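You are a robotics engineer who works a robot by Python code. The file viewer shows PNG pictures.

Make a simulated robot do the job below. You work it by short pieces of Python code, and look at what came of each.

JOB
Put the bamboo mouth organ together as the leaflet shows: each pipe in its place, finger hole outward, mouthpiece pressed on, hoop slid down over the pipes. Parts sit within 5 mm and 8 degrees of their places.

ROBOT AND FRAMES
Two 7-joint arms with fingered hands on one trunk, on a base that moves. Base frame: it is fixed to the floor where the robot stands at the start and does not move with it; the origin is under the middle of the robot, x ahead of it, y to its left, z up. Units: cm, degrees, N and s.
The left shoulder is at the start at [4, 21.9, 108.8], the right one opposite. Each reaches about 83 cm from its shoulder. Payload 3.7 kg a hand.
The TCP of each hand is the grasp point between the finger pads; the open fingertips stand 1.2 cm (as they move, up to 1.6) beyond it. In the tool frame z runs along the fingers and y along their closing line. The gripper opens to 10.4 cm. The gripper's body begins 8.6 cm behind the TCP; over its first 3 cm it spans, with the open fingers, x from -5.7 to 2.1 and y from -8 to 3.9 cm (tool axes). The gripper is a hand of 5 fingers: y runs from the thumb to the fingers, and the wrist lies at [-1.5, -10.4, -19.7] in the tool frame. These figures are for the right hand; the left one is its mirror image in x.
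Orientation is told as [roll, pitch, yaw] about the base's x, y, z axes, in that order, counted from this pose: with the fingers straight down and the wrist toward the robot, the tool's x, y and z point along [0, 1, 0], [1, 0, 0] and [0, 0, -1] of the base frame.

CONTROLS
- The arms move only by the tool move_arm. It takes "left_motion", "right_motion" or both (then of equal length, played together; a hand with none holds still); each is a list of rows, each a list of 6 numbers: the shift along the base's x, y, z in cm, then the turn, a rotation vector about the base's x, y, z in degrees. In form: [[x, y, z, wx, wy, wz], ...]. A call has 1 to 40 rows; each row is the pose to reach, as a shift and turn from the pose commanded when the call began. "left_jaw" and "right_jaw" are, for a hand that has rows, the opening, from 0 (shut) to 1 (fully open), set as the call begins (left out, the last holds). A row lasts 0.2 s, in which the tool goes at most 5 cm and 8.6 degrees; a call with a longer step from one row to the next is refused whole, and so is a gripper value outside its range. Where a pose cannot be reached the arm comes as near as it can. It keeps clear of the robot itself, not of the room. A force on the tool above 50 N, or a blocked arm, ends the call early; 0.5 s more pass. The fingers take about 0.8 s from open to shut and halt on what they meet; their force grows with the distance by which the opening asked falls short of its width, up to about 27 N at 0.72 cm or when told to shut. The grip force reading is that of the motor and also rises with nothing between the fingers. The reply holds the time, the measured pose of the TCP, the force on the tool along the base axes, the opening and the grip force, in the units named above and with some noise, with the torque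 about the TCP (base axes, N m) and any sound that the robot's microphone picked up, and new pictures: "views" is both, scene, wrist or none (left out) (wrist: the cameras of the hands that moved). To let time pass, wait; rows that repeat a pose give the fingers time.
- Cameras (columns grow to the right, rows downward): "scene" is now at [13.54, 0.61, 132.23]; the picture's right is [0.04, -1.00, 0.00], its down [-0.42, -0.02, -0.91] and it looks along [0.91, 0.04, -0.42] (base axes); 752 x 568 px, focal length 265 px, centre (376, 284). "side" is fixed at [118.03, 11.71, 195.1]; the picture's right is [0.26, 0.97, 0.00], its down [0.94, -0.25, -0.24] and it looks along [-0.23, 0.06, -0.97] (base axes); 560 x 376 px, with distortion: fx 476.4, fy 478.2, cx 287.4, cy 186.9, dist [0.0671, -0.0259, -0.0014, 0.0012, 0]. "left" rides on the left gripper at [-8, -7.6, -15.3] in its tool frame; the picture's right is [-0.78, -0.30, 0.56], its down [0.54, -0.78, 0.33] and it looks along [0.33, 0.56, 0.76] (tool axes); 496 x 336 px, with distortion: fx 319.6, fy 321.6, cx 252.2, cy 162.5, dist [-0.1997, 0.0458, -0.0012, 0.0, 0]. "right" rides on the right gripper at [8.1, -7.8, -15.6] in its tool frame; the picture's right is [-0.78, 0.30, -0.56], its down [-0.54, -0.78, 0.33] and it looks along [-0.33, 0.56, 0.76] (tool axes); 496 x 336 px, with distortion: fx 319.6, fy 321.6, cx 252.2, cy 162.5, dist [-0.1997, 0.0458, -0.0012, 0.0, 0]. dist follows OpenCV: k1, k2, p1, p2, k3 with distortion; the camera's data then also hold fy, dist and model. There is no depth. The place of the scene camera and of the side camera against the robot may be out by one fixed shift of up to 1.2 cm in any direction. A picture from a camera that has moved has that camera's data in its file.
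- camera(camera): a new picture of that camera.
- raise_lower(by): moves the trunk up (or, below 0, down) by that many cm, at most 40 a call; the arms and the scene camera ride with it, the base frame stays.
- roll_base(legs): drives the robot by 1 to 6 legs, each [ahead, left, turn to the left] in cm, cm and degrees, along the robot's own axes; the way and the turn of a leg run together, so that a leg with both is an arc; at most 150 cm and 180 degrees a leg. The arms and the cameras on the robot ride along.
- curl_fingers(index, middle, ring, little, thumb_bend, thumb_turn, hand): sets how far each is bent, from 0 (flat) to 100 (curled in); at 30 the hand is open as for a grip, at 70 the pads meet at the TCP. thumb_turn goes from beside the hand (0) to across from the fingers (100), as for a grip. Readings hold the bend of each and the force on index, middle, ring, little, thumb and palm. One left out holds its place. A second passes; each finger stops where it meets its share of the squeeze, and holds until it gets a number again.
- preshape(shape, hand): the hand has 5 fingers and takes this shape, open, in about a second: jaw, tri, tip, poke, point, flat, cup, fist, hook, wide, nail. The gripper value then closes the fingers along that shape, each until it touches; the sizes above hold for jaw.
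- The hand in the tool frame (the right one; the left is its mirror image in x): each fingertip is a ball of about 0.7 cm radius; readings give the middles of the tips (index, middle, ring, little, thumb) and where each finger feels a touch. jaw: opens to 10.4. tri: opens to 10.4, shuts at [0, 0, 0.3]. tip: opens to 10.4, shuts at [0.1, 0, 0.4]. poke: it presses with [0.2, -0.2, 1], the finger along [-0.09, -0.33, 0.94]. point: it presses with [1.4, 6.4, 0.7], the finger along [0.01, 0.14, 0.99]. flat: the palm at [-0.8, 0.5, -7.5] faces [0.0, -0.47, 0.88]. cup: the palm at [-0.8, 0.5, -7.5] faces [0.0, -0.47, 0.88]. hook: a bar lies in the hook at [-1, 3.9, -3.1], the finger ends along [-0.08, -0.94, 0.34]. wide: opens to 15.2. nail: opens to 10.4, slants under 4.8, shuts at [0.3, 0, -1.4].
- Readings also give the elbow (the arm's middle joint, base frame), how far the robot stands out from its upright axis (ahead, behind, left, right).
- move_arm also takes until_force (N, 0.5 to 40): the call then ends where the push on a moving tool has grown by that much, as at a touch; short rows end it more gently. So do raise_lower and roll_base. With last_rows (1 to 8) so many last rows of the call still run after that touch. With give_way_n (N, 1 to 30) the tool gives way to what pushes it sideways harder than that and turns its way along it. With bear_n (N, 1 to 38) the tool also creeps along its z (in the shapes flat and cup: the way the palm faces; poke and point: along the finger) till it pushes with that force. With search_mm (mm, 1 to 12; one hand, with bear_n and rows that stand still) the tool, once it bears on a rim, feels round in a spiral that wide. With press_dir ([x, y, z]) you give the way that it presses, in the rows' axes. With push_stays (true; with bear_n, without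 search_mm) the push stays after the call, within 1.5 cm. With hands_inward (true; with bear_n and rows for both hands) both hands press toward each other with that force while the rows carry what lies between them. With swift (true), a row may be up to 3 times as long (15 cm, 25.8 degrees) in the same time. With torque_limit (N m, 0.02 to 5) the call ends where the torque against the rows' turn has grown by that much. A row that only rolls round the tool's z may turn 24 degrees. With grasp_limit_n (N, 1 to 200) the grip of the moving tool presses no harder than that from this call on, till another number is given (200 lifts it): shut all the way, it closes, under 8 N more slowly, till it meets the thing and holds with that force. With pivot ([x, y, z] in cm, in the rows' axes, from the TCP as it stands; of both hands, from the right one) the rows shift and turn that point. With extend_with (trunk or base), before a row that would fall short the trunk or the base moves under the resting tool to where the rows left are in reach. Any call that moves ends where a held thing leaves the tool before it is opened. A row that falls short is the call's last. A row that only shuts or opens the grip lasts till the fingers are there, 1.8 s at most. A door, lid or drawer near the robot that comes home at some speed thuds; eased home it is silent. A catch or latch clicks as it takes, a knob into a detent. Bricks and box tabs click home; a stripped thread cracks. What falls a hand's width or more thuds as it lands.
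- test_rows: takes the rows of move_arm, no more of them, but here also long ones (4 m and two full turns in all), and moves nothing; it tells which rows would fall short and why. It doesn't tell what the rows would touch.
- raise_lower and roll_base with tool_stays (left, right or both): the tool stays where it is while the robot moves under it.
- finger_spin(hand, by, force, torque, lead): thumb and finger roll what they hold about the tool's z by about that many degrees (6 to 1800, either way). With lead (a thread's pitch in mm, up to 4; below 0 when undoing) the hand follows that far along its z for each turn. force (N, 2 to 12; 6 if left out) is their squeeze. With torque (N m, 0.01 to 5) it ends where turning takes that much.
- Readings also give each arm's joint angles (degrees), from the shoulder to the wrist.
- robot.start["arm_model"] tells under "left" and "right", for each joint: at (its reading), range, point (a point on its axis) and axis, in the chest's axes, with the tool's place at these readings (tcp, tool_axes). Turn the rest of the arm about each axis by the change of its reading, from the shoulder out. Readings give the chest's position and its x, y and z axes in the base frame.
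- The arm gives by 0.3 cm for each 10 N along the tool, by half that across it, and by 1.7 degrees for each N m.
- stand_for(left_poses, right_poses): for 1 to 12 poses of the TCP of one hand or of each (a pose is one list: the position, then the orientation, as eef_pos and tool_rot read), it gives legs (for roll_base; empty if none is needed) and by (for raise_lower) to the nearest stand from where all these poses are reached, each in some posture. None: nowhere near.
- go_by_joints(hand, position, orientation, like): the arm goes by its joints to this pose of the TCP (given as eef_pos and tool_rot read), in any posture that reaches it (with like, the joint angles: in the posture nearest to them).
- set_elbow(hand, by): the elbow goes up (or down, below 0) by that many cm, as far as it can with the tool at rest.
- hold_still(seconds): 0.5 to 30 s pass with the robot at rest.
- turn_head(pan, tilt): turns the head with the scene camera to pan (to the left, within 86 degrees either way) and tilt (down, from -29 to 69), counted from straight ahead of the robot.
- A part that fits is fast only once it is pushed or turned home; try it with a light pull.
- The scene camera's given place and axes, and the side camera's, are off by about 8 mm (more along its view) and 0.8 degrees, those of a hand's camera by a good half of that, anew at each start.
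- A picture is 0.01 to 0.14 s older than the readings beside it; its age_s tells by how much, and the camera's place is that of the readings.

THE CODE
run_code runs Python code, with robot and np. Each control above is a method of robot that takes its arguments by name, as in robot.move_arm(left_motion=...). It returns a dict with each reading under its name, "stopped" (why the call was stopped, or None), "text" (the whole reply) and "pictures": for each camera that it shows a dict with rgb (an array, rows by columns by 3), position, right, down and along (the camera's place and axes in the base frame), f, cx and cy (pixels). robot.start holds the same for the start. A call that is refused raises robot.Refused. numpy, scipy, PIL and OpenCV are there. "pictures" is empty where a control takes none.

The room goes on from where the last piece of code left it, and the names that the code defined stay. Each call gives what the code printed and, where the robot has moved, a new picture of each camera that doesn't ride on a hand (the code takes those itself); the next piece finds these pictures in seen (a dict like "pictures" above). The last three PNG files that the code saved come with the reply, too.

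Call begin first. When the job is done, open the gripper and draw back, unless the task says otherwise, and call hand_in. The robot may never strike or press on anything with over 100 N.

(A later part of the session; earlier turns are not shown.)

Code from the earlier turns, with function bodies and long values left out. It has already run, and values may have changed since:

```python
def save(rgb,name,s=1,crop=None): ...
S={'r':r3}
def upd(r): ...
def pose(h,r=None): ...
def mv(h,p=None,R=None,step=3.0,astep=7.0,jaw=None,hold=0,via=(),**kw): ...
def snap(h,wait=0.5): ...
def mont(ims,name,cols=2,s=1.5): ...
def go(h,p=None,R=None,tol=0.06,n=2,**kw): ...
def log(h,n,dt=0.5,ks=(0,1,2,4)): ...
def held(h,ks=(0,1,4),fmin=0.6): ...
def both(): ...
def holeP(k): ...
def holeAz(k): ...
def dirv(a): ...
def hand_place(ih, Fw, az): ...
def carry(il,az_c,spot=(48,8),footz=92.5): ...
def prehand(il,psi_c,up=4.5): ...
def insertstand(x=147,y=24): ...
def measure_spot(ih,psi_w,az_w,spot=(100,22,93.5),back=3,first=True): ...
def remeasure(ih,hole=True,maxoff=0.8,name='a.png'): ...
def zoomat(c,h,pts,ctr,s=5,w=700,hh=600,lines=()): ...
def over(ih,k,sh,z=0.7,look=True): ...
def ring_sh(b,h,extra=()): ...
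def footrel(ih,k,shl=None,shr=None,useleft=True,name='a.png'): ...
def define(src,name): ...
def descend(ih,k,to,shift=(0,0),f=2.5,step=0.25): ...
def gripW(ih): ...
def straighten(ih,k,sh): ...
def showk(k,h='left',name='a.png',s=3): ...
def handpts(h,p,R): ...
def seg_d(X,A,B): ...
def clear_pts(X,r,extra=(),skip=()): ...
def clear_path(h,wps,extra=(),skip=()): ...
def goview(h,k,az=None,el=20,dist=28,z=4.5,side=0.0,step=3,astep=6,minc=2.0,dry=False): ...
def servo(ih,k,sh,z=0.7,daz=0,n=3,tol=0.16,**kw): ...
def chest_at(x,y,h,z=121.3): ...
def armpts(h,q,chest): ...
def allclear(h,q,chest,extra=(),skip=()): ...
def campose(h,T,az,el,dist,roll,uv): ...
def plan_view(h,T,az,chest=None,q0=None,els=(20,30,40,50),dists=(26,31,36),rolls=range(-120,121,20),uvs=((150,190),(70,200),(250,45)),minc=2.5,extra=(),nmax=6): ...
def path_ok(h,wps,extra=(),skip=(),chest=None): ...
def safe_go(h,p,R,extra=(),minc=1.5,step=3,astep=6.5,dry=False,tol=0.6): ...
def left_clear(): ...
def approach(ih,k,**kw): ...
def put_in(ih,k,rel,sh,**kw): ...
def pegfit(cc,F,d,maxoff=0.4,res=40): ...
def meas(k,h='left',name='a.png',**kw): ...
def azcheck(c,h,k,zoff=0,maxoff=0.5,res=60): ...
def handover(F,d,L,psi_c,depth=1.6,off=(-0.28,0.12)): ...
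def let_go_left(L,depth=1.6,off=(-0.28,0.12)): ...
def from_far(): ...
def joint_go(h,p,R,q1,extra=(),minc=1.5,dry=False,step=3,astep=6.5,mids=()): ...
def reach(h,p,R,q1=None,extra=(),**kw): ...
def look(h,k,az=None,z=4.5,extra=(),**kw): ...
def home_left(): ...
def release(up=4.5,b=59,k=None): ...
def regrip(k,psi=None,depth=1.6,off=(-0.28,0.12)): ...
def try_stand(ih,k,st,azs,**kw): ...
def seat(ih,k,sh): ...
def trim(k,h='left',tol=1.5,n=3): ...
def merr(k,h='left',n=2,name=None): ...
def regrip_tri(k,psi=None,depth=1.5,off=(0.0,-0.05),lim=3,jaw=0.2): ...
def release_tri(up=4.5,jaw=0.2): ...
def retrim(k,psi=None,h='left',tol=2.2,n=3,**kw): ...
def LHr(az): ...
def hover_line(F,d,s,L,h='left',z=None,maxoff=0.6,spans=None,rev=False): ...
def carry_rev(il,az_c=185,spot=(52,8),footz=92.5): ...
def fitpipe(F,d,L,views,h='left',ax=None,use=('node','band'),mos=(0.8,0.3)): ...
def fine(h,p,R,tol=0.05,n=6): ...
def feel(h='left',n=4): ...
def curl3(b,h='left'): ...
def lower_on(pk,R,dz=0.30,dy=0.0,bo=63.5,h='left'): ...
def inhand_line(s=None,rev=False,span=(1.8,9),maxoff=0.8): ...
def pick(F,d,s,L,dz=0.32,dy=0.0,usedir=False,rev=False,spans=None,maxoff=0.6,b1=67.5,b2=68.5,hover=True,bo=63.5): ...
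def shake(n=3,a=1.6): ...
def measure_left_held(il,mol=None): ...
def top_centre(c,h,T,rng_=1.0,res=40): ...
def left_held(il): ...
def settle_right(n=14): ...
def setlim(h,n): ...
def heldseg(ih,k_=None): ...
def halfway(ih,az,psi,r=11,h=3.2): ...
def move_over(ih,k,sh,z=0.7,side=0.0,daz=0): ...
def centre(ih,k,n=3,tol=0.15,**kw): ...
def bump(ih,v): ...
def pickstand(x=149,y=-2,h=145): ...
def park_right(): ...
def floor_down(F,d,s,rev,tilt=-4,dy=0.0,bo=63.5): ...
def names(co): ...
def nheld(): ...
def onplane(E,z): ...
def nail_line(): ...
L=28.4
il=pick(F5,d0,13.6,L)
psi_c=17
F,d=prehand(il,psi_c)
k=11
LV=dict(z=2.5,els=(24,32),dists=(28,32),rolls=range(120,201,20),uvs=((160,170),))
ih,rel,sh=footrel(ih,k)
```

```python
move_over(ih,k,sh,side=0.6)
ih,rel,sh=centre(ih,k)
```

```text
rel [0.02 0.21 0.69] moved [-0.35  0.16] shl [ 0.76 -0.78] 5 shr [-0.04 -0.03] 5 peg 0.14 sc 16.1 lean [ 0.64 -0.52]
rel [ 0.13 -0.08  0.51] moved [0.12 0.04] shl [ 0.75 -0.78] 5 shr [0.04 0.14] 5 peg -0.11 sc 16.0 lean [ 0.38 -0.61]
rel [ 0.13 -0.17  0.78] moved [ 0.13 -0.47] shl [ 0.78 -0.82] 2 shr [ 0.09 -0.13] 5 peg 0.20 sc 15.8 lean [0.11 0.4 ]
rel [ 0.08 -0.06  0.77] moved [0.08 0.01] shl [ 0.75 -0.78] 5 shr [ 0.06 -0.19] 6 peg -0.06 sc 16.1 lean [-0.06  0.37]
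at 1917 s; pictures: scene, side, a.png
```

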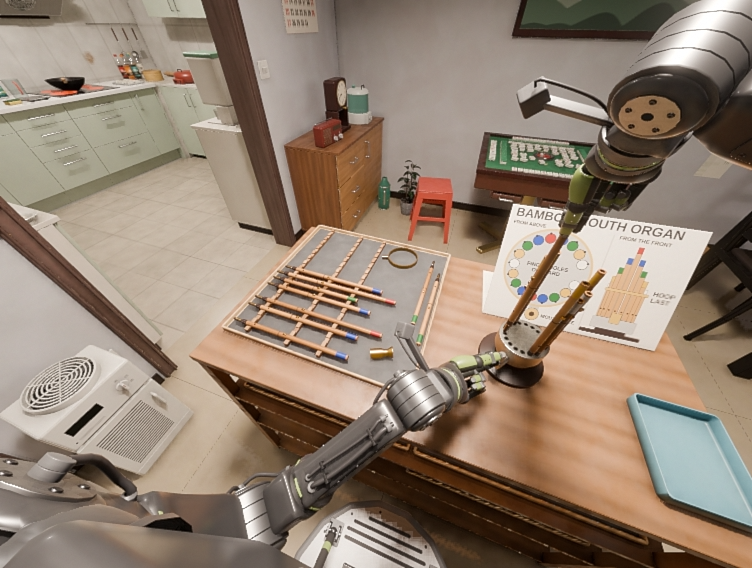

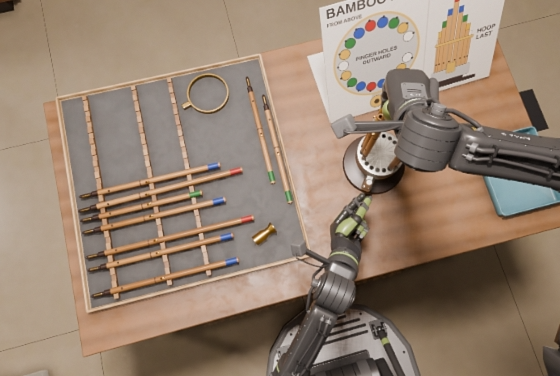

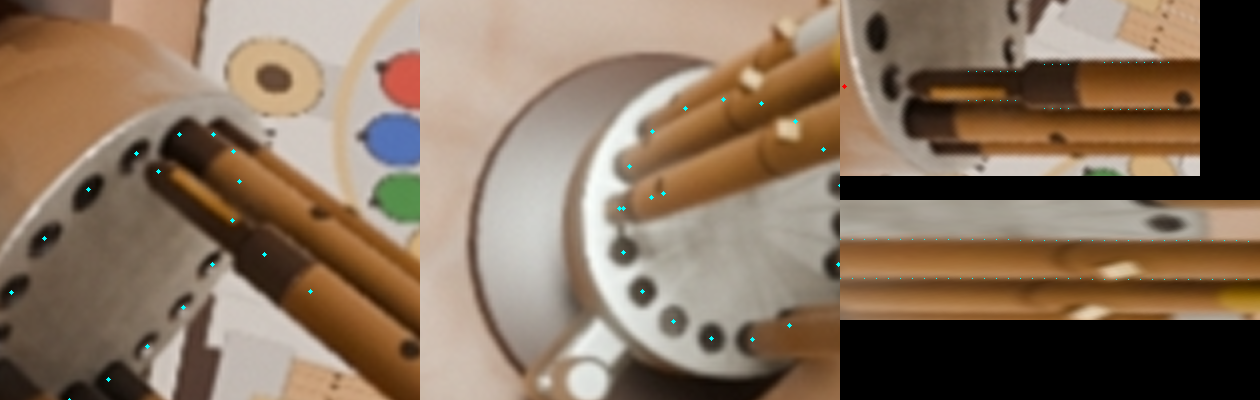

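```python
ih=put_in(ih,k,rel,sh)
e=merr(k,'left',name='b.png')
```

```text
STOPPED stopped in row 6 (right hand): the force on the tool changed by as much as was asked; the commanded pose now lies on the row's line, as far along as the tool got
foot [ 0.07 -0.1  -0.21] F [0.1, 0.2, 0.9] ff [1.6, 2.9, 0.2, 0.0, 3.2, 0.0]
Traceback (most recent call last):
  File "code236", line 1, in <module>
    ih=put_in(ih,k,rel,sh)
  File "code134", line 3, in put_in
    if r['stopped']: raise RuntimeError('touched before entering')
                     ^^^^^^^^^^^^^^^^^^^^^^^^^^^^^^^^^^^^^^^^^^^^^
RuntimeError: touched before entering
at 1918 s; pictures: scene, side
```

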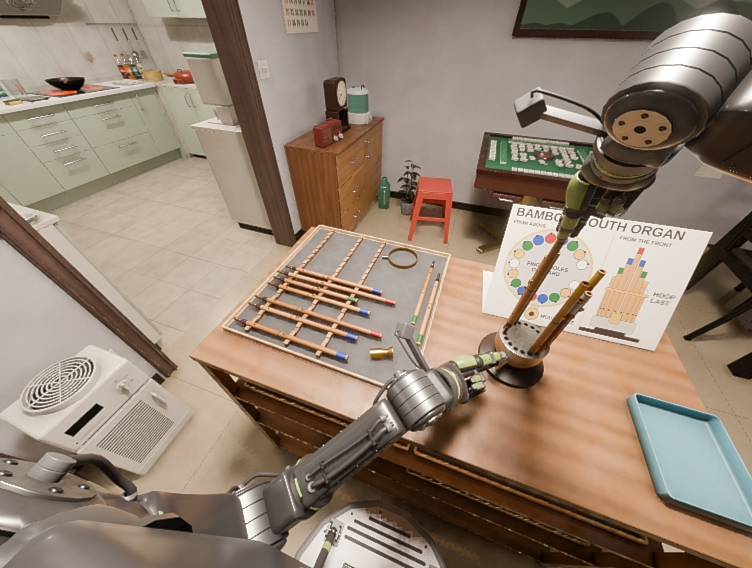

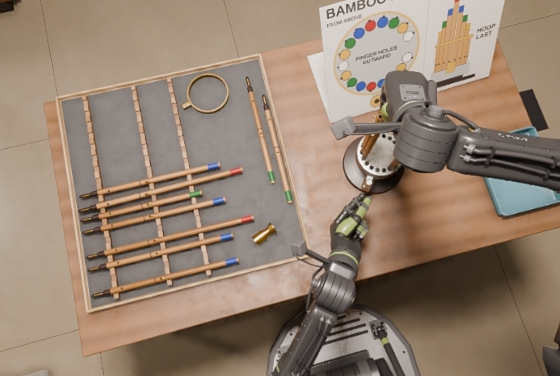

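```python
ih2,rel,sh=footrel(ih,k);log('right',1,ks=(0,1,4));print(S['r']['right_mean force'])
a=S['a'];save(zoomat(a,'left',[],holeP(k)+[0.76,-0.78,0.8],s=8,w=700,hh=600),'b.png')
```

```text
rel [ 0.03  0.04 -0.22] moved [-0.14  0.23] shl [ 0.76 -0.79] 5 shr [ 0.03 -0.04] 6 peg -0.05 sc 15.9 lean [ 0.24 -0.13]
1919.5 ff [1.7, 2.9, 0.1, 0.0, 3.2, 0.0] b [67, 68, 100, 100, 68, 100] tips [[1.09, 0.35], [0.95, 0.38], [-0.84, 0.3]] touch [[0.34, 0.7, 0.35], [-0.68, 0.7, 0.43], [-0.01, -0.3, 0.28]] g 4.3 o 0.61
[-0.1, 0.22, 0.76]
at 1920 s; pictures: scene, side, a.png, b.png
```

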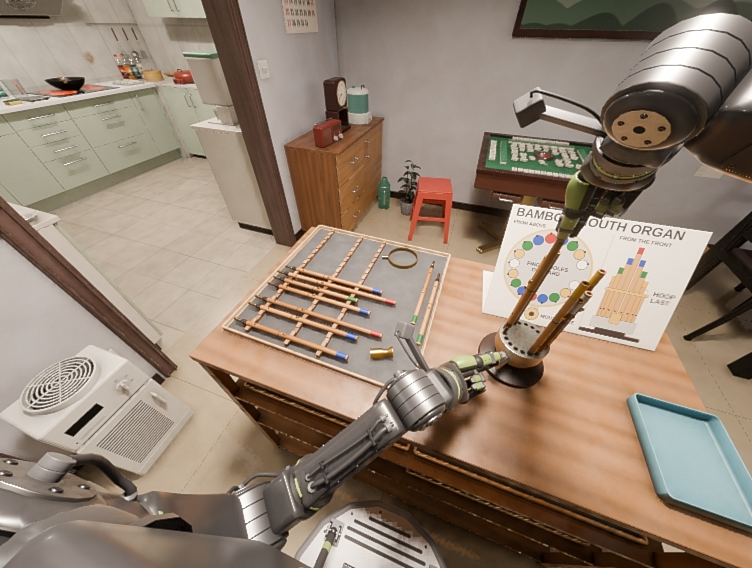

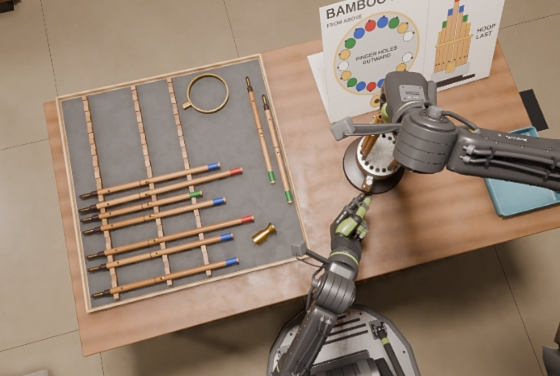

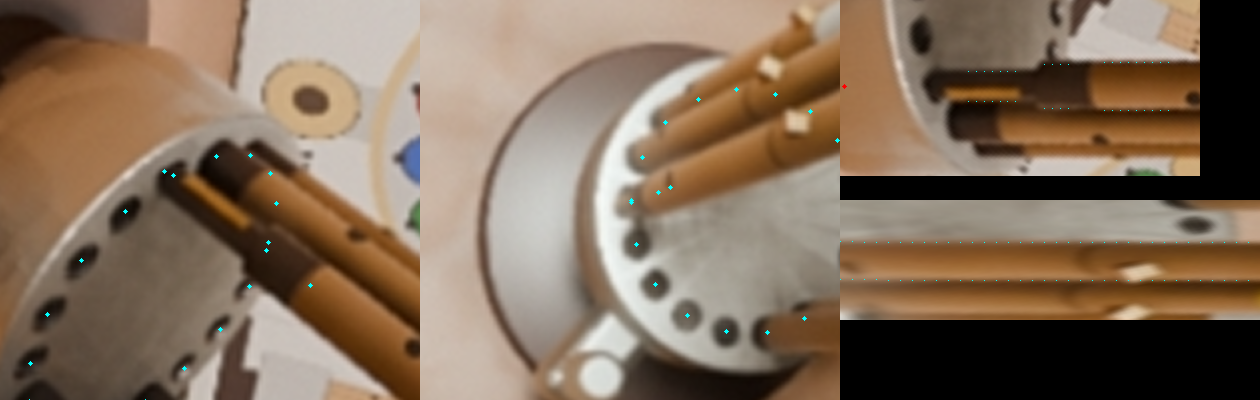

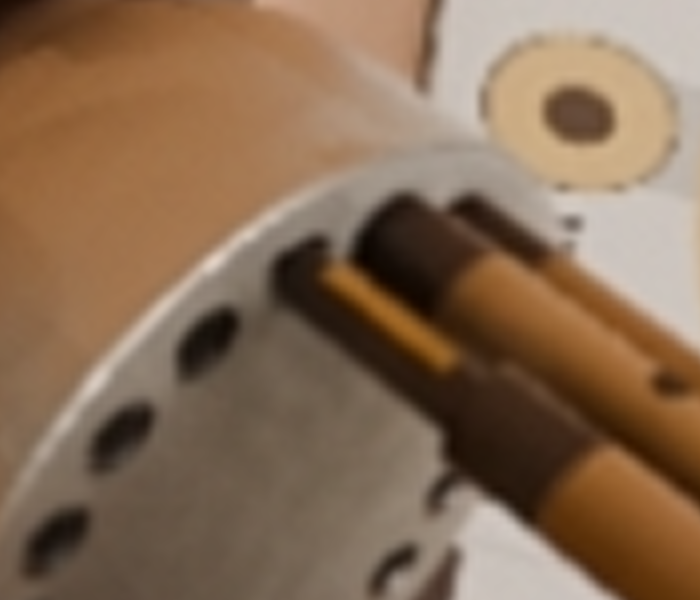

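```python
ih=ih2
p,R=pose('right');mv('right',p+[0,0,0.35],R,step=0.2,hold=1);mv('right',p+[-0.2,-0.12,0.35],R,step=0.2,hold=1)
ih,rel,sh=footrel(ih,k)
r=descend(ih,k,-0.9,step=0.15)
a=snap('left');save(zoomat(a,'left',[],holeP(k)+[0.76,-0.78,0.8],s=8,w=700,hh=600),'b.png')
```

```text
rel [ 0.03 -0.11  0.17] moved [0.18 0.02] shl [ 0.74 -0.77] 5 shr [ 0.01 -0.02] 6 peg -0.13 sc 15.7 lean [-0.15 -0.17]
STOPPED stopped in row 5 (right hand): the force on the tool changed by as much as was asked; the commanded pose now lies on the row's line, as far along as the tool got
foot [ 0.09 -0.13 -0.31] F [1.4, -0.8, 0.7] ff [1.7, 1.5, 0.1, 0.0, 1.8, 0.0]
at 1924 s; pictures: scene, side, a.png, b.png
```

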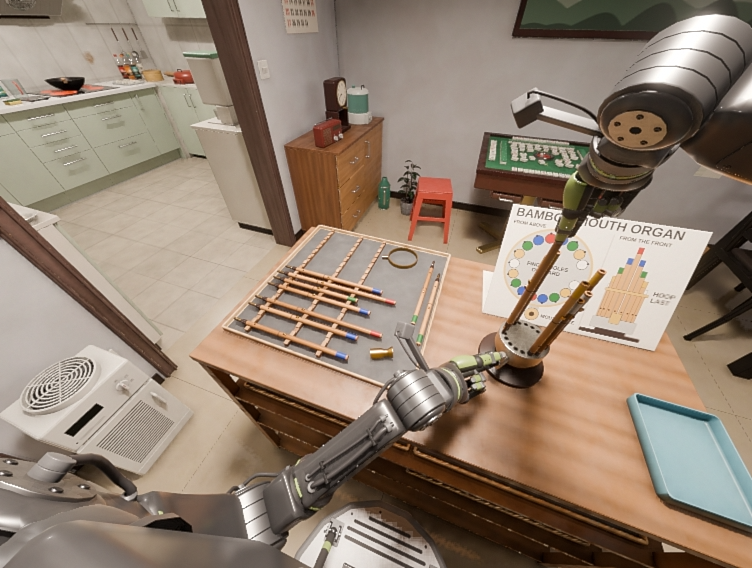

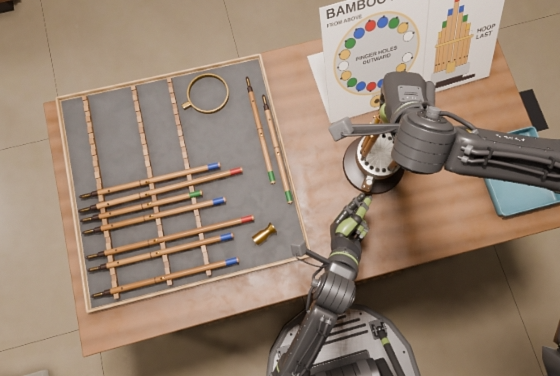

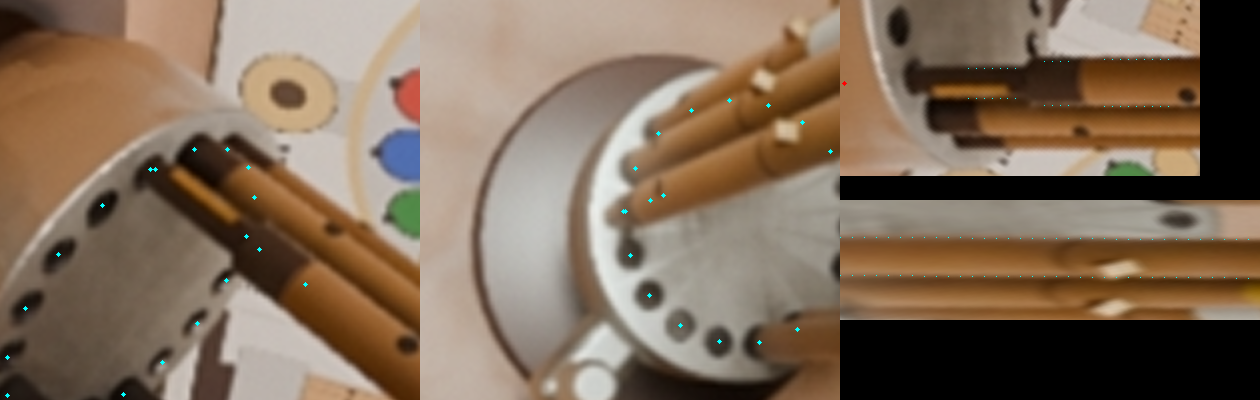

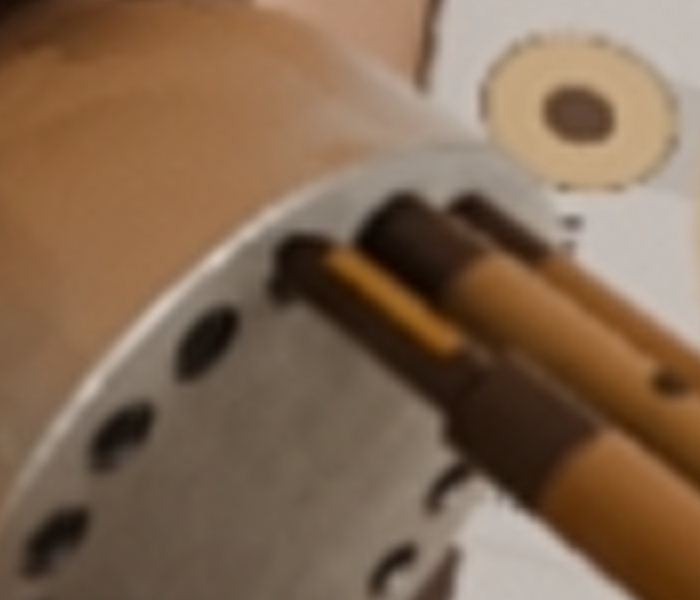

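```python
log('right',3,ks=(0,1,4));print(S['r']['right_mean force'])
ih2,rel,sh=footrel(ih,k)
b=S['b'];save(zoomat(b,'right',[],holeP(k)+[0,0,0.8],s=9,w=700,hh=600),'b.png')
```

```text
1924.0 ff [3.4, 3.3, 0.0, 0.0, 4.5, 0.0] b [65, 65, 100, 100, 71, 100] tips [[1.19, 0.52], [1.33, 0.5], [-0.66, 0.18]] touch [[0.19, 0.75, 0.4], [-0.79, 0.81, 0.42], [-0.14, -0.09, 0.27]] g 5.5 o 0.44
1924.5 ff [3.8, 3.6, 0.0, 0.1, 4.7, 0.0] b [66, 66, 100, 100, 69, 100] tips [[1.21, 0.53], [1.23, 0.51], [-0.87, 0.29]] touch [[0.19, 0.73, 0.53], [-0.74, 0.71, 0.5], [-0.11, -0.21, 0.41]] g 6.2 o 0.4
1925.0 ff [3.8, 3.5, 0.1, 0.0, 4.7, 0.0] b [66, 66, 100, 100, 69, 100] tips [[1.21, 0.53], [1.23, 0.51], [-0.87, 0.29]] touch [[0.18, 0.72, 0.49], [-0.79, 0.82, 0.34], [-0.04, -0.13, 0.42]] g 6.1 o 0.4
[0.36, -0.09, -0.1]
rel [ 1.33 -0.94 -0.33] moved [ 1.3  -0.87] shl [ 0.74 -0.8 ] 4 shr [ 0.06 -0.05] 6 peg -0.34 sc 10.3 lean [-2.92  1.69]
at 1926 s; pictures: scene, side, a.png, b.png
```

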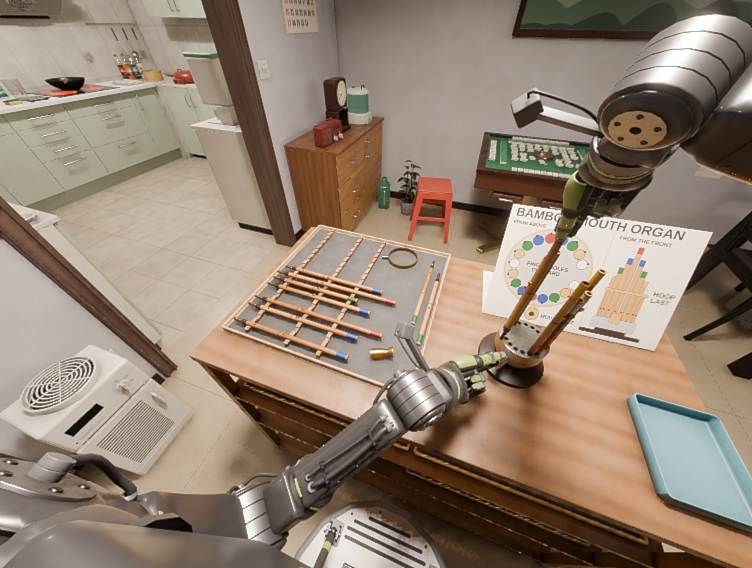

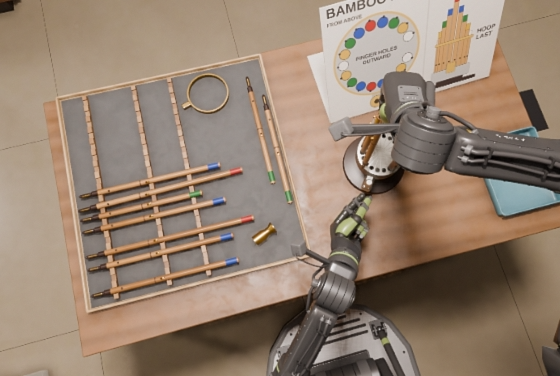

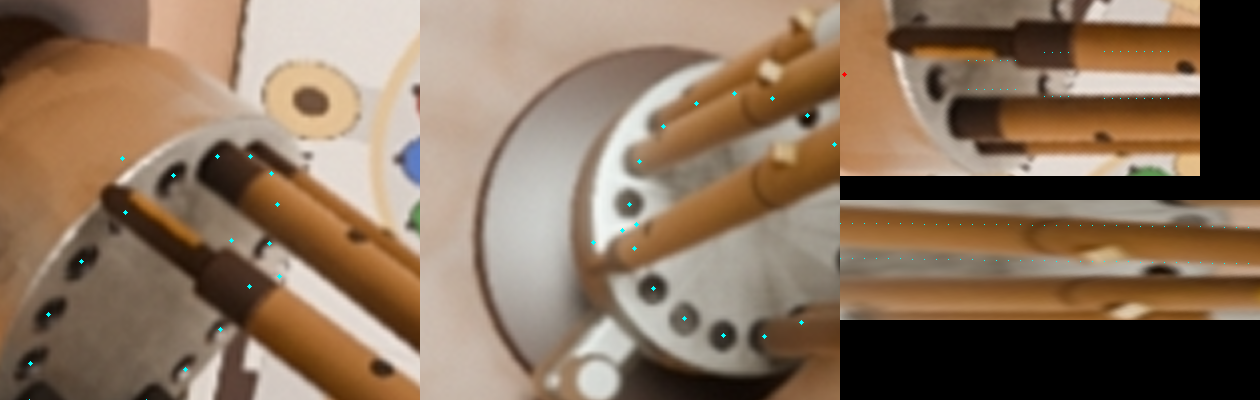

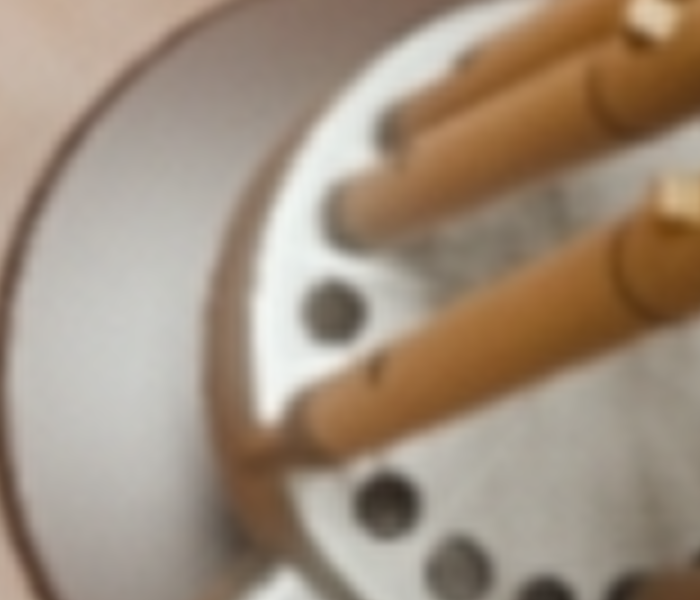

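```python
p,R=pose('right');mv('right',p+[0,0,1.3],R,step=0.3,hold=1);log('right',2,ks=(0,1,4))
ih=bump(ih,(1.65,-0.35))
ih,rel,sh=footrel(ih,k)
ih,rel,sh=footrel(ih,k)
```

```text
1927.4 ff [3.8, 3.4, 0.0, 0.1, 4.7, 0.0] b [66, 66, 100, 100, 69, 100] tips [[1.21, 0.53], [1.23, 0.51], [-0.87, 0.29]] touch [[0.21, 0.58, 0.51], [-0.87, 0.83, 0.39], [-0.09, -0.25, 0.38]] g 6.3 o 0.4
1927.9 ff [3.9, 3.5, 0.1, 0.0, 4.7, 0.0] b [66, 66, 100, 100, 69, 100] tips [[1.21, 0.53], [1.23, 0.51], [-0.87, 0.29]] touch [[0.22, 0.75, 0.5], [-0.82, 0.74, 0.42], [-0.13, -0.17, 0.38]] g 6.2 o 0.4
rel [ 1.78 -0.34  0.97] moved [0.12 0.1 ] shl [ 0.75 -0.8 ] 5 shr [ 0.09 -0.1 ] 6 peg -0.14 sc 15.9 lean [-3.93  0.37]
rel [ 1.76 -0.29  0.97] moved [-0.03  0.05] shl [ 0.75 -0.8 ] 5 shr [ 0.08 -0.09] 6 peg -0.01 sc 15.9 lean [-3.87  0.27]
at 1929 s; pictures: scene, side, a.png
```

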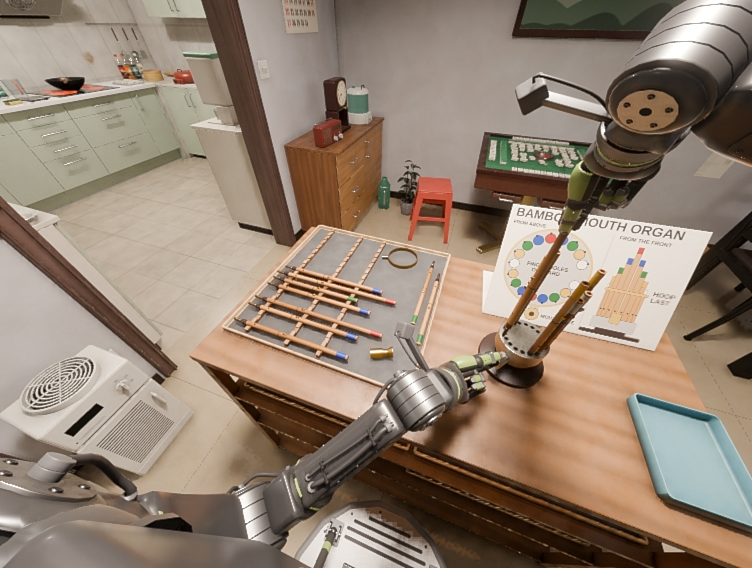

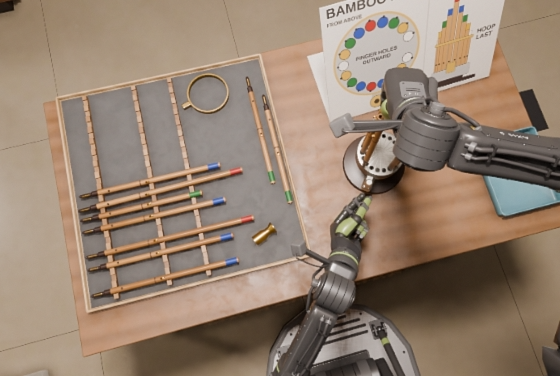

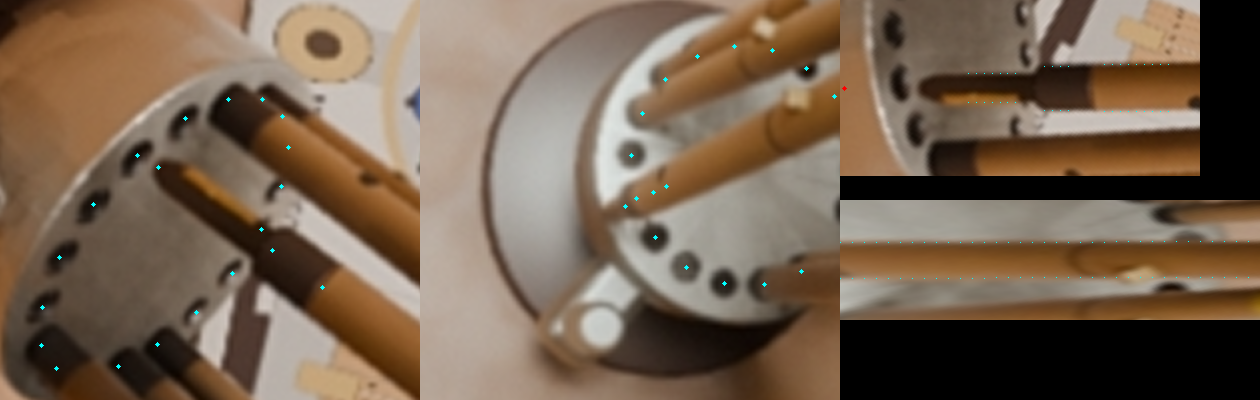

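```python
bias=np.array([-0.14,0.17,0])
p,R=hand_place(ih,holeP(k)+np.array([sh[0],sh[1],0.7])+bias,holeAz(k))
r=mv('right',p,R,step=0.3,astep=1.5,until_force=2.5,hold=1);go('right',p,R,tol=0.08,n=1)
for i in range(3):
    ih,rel,sh=footrel(ih,k);e_=(rel-bias)
    if np.linalg.norm(e_[:2])<0.09 and i>0: break
    p,R=pose('right');mv('right',p-np.array([0.85*e_[0],0.85*e_[1],e_[2]-0.3]),R,step=0.15,hold=1)
a,b=both()
mont([zoomat(a,'left',[],holeP(k)+[0.76,-0.78,0.8],s=9,w=600,hh=500),zoomat(b,'right',[],holeP(k)+[0,0,0.8],s=10,w=600,hh=500)],'b.png',2,1)
```

```text
rel [-0.51  0.2   0.52] moved [-0.02  0.19] shl [ 0.75 -0.77] 6 shr [ 0.11 -0.01] 7 peg -0.10 sc 15.5 lean [ 0.62 -0.45]
rel [-0.36  0.28  0.14] moved [-0.18  0.14] shl [ 0.74 -0.78] 5 shr [ 0.02 -0.02] 6 peg 0.03 sc 15.7 lean [ 1.   -0.76]
rel [-0.22  0.3   0.45] moved [-0.04 -0.07] shl [ 0.75 -0.8 ] 4 shr [-0.   -0.03] 7 peg 0.07 sc 15.9 lean [ 1.1  -0.61]
at 1936 s; pictures: scene, side, a.png, b.png
```

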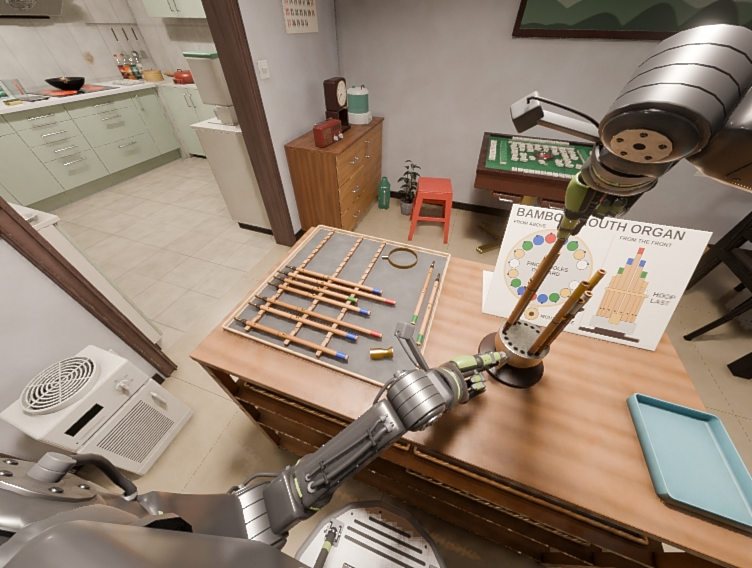

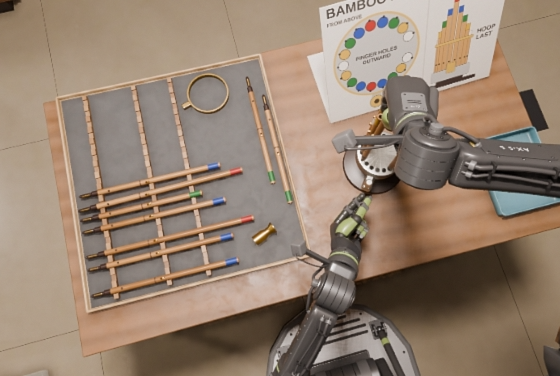

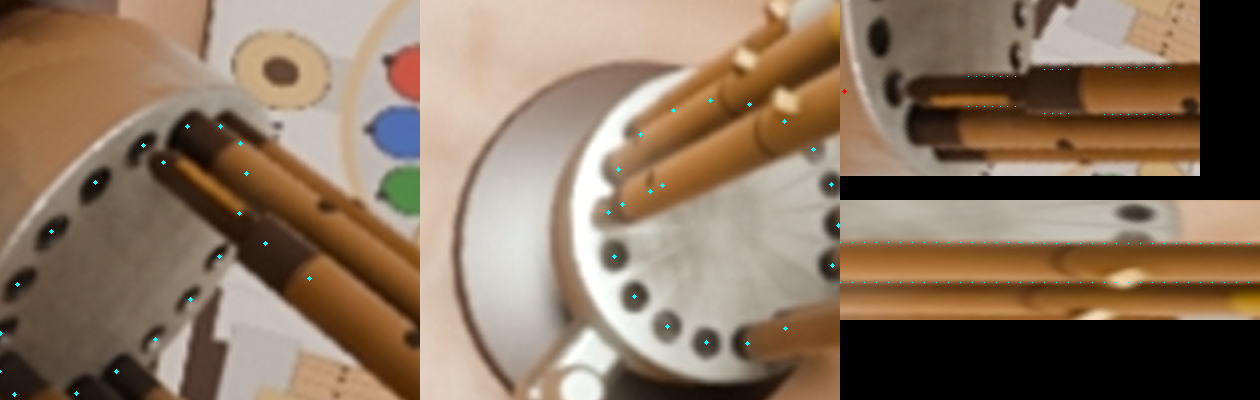

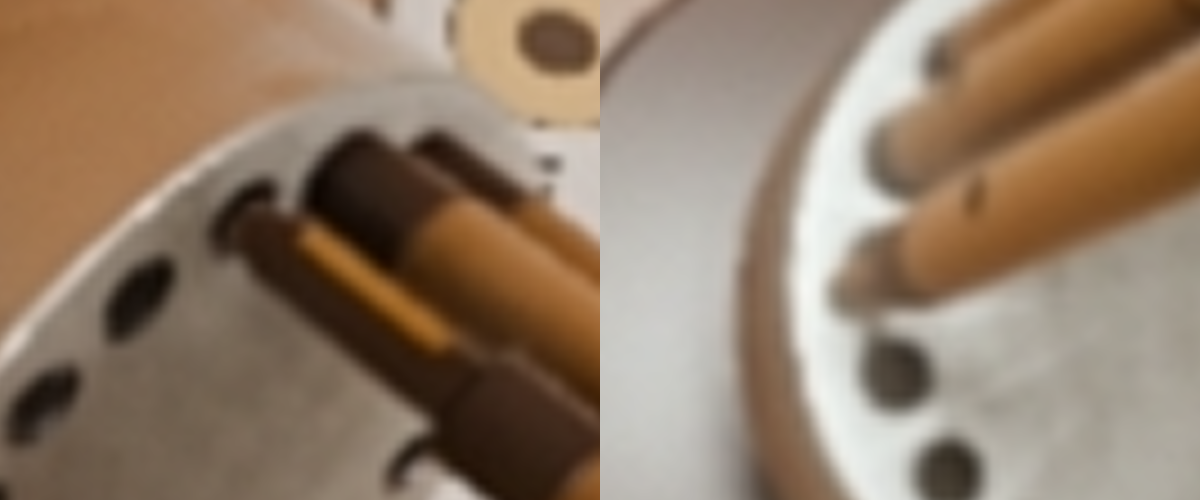

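```python
r=descend(ih,k,-0.9,step=0.15,f=2.0)
a,b=both()
mont([zoomat(a,'left',[],holeP(k)+[0.76,-0.78,0.8],s=9,w=600,hh=500),zoomat(b,'right',[],holeP(k)+[0,0,0.8],s=10,w=600,hh=500)],'b.png',2,1)
```

```text
STOPPED stopped in row 7 (right hand): the force on the tool changed by as much as was asked; the commanded pose now lies on the row's line, as far along as the tool got
foot [-0.1   0.02 -0.48] F [-0.4, -0.2, 1.0] ff [0.0, 1.8, 0.0, 0.0, 1.8, 0.1]
at 1938 s; pictures: scene, side, b.png
```

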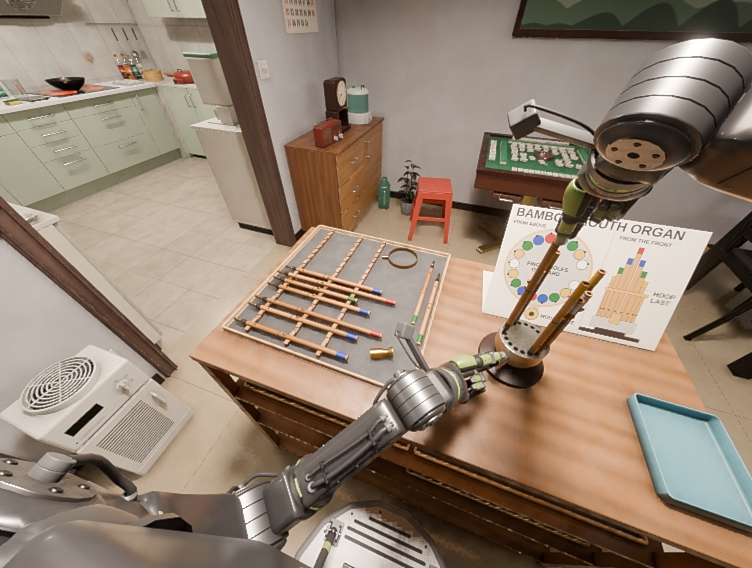

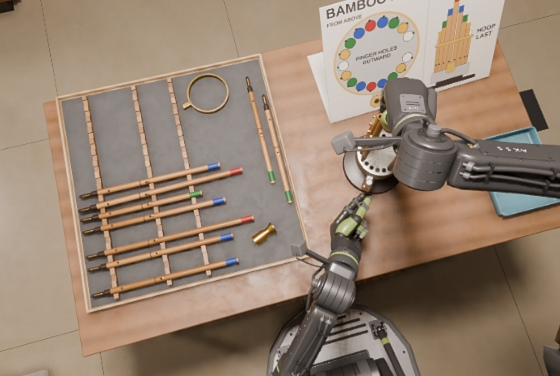

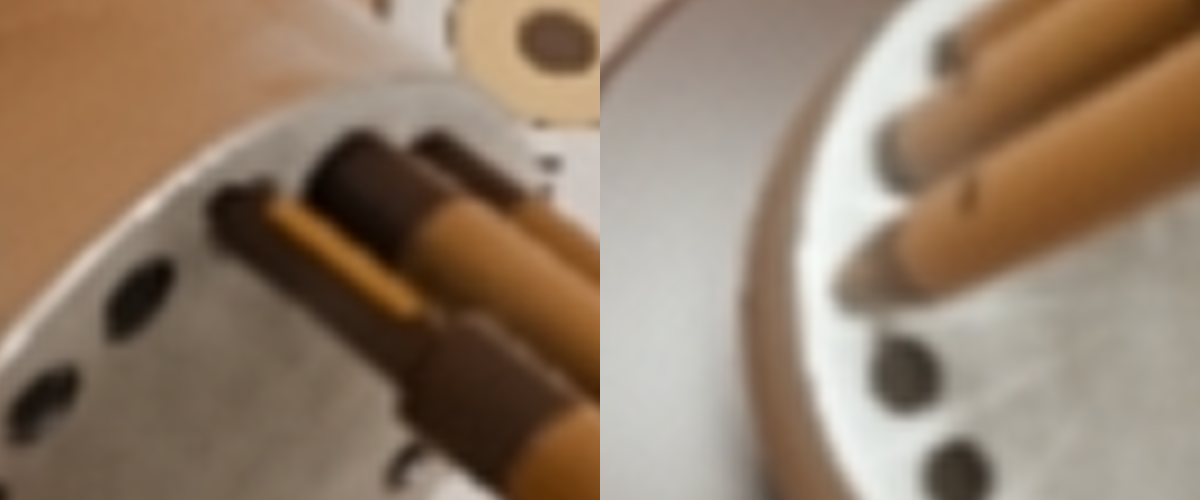

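```python
log('right',3,ks=(0,1,4));print(S['r']['right_mean force'])
a,b=both();shl,_=ring_sh(a,'left');shr,_=ring_sh(b,'right');print(shl,shr)
circ=lambda P,r_:[P+r_*dirv(t) for t in range(0,361,15)]
mont([zoomat(a,'left',[],holeP(k)+[0.76,-0.78,0.8],s=12,w=700,hh=600,lines=[circ(holeP(j)+shl,0.42) for j in (11,12,13)]),zoomat(b,'right',[],holeP(k)+[0,0,0.8],s=14,w=700,hh=600,lines=[circ(holeP(j)+shr,0.42) for j in (10,11,12,13)])],'b.png',2,1)
save(b['rgb'],'a.png',1.6)
```

```text
1938.4 ff [3.7, 0.2, 0.0, 0.1, 3.8, 0.0] b [64, 67, 100, 100, 68, 100] tips [[1.2, 0.44], [1.15, 0.57], [-0.88, 0.3]] touch [[0.24, 0.79, 0.44], None, [-0.15, -0.32, 0.4]] g 3.7 o 0.75
1938.9 ff [1.4, 0.0, 0.0, 0.0, 1.4, 0.1] b [67, 68, 100, 100, 69, 100] tips [[1.01, 0.43], [1.05, 0.41], [-1.28, 0.37]] touch [[0.24, 0.55, 0.36], None, [-0.2, -0.57, 0.39]] g 1.1 o 0.88
1939.6 ff [2.4, 0.1, 0.1, 0.0, 2.1, 0.0] b [66, 68, 100, 100, 69, 100] tips [[1.12, 0.41], [1.05, 0.41], [-1.12, 0.26]] touch [[0.35, 0.62, 0.39], None, [-0.04, -0.54, 0.33]] g 2.0 o 0.8
[0.13, 0.03, -0.45]
[ 0.73 -0.82  0.  ] [-0.   -0.03  0.  ]
at 1940 s; pictures: scene, side, b.png, a.png
```

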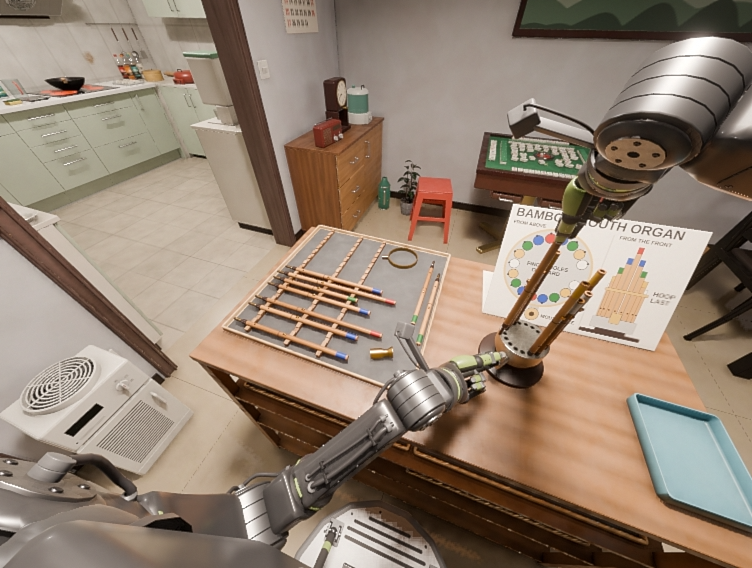

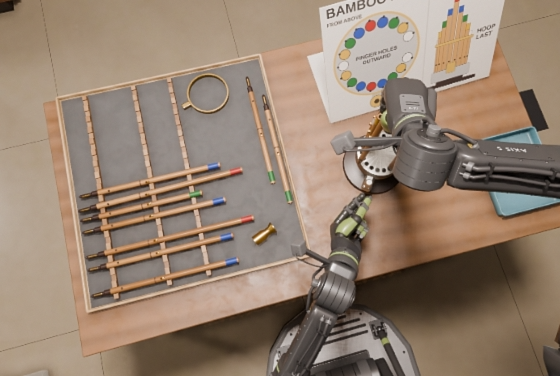

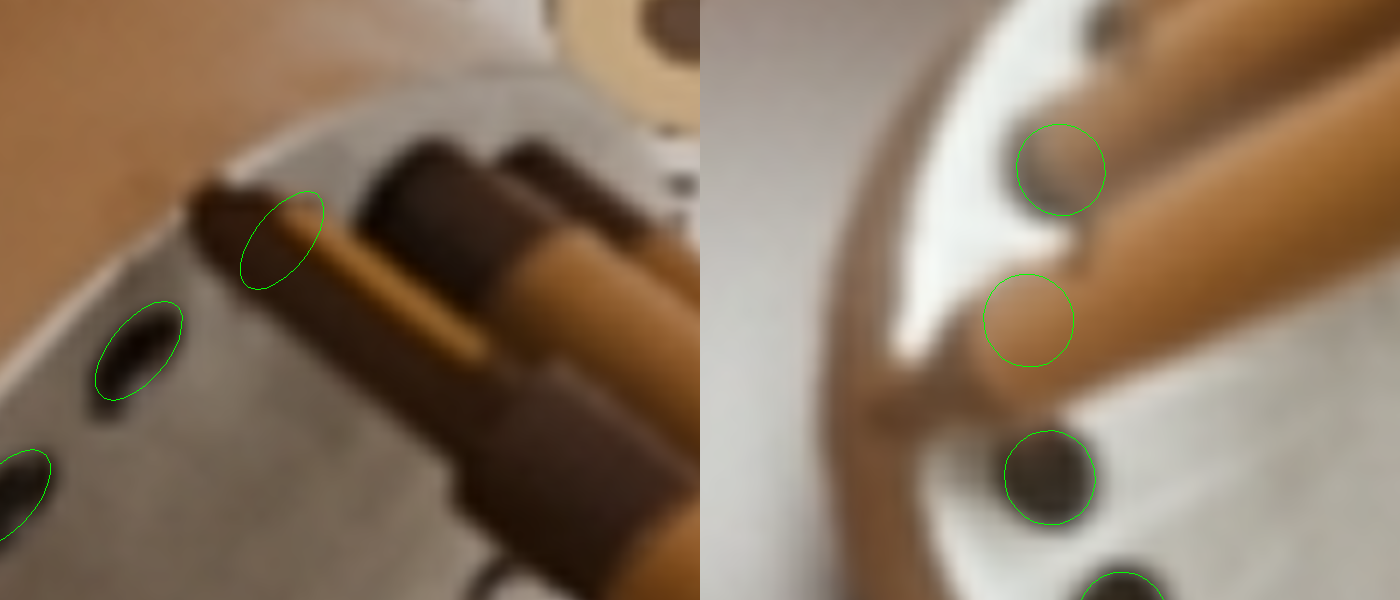

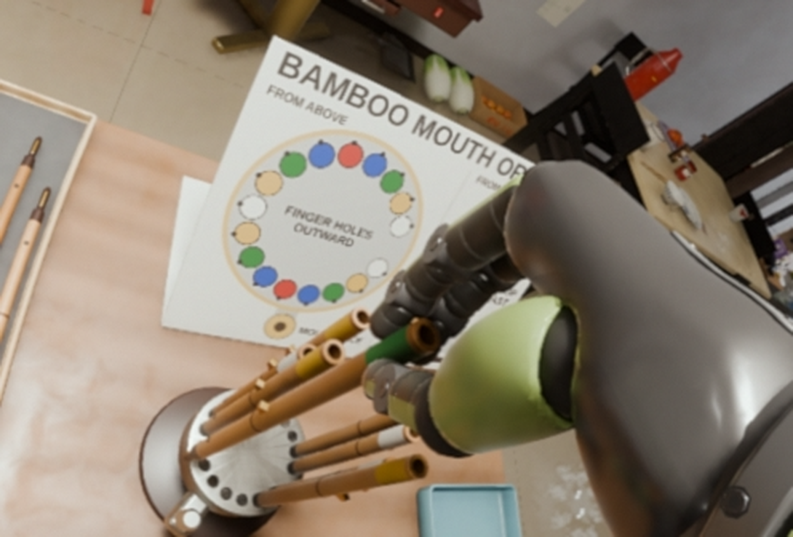

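```python
print(S['r']['right_fingertips'])
r=upd(robot.curl_fingers(index=68.5,middle=70,thumb_bend=69.5,hand='right'));print(r['stopped'],r['right_finger forces'],r['right_fingertips'])
log('right',4,ks=(0,1,4))
a,b=both()
mont([zoomat(a,'left',[],holeP(k)+[0.76,-0.78,0.8],s=6,w=600,hh=500),zoomat(b,'right',[],holeP(k)+[0,0,0.8],s=7,w=600,hh=500),zoomat(b,'right',[],b['tcp'][0],s=4,w=600,hh=500)],'b.png',3,1)
```

```text
[[0.61, 1.02, 0.44], [-1.22, 0.9, 0.36], [-2.45, -1.07, -6.24], [-3.61, -1.05, -6.68], [-0.15, -1.06, 0.23]]
None [2.0, 1.4, 0.0, 0.0, 2.8, 0.0] [[0.71, 0.89, 0.39], [-1.11, 0.6, 0.42], [-2.45, -1.07, -6.24], [-3.61, -1.05, -6.68], [-0.13, -1.33, 0.42]]
1941.6 ff [2.1, 1.5, 0.0, 0.0, 2.8, 0.1] b [69, 70, 100, 100, 69, 100] tips [[0.89, 0.39], [0.6, 0.42], [-1.33, 0.42]] touch [[0.43, 0.44, 0.44], [-0.6, 0.27, 0.34], [0.05, -0.64, 0.45]] g 3.0 o 0.75
1942.1 ff [2.1, 1.6, 0.0, 0.0, 2.8, 0.0] b [69, 70, 100, 100, 69, 100] tips [[0.89, 0.39], [0.6, 0.42], [-1.33, 0.42]] touch [[0.43, 0.36, 0.42], [-0.59, 0.35, 0.34], [0.03, -0.68, 0.37]] g 3.2 o 0.75
1942.6 ff [2.2, 1.5, 0.1, 0.0, 2.8, 0.0] b [69, 70, 100, 100, 69, 100] tips [[0.89, 0.39], [0.6, 0.42], [-1.33, 0.42]] touch [[0.45, 0.45, 0.39], [-0.65, 0.39, 0.29], [0.01, -0.68, 0.45]] g 2.8 o 0.75
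1943.2 ff [2.1, 1.4, 0.0, 0.0, 2.8, 0.0] b [69, 70, 100, 100, 69, 100] tips [[0.89, 0.39], [0.6, 0.42], [-1.33, 0.42]] touch [[0.44, 0.39, 0.39], [-0.58, 0.24, 0.35], [0.03, -0.75, 0.38]] g 3.2 o 0.75
at 1944 s; pictures: scene, side, b.png
```

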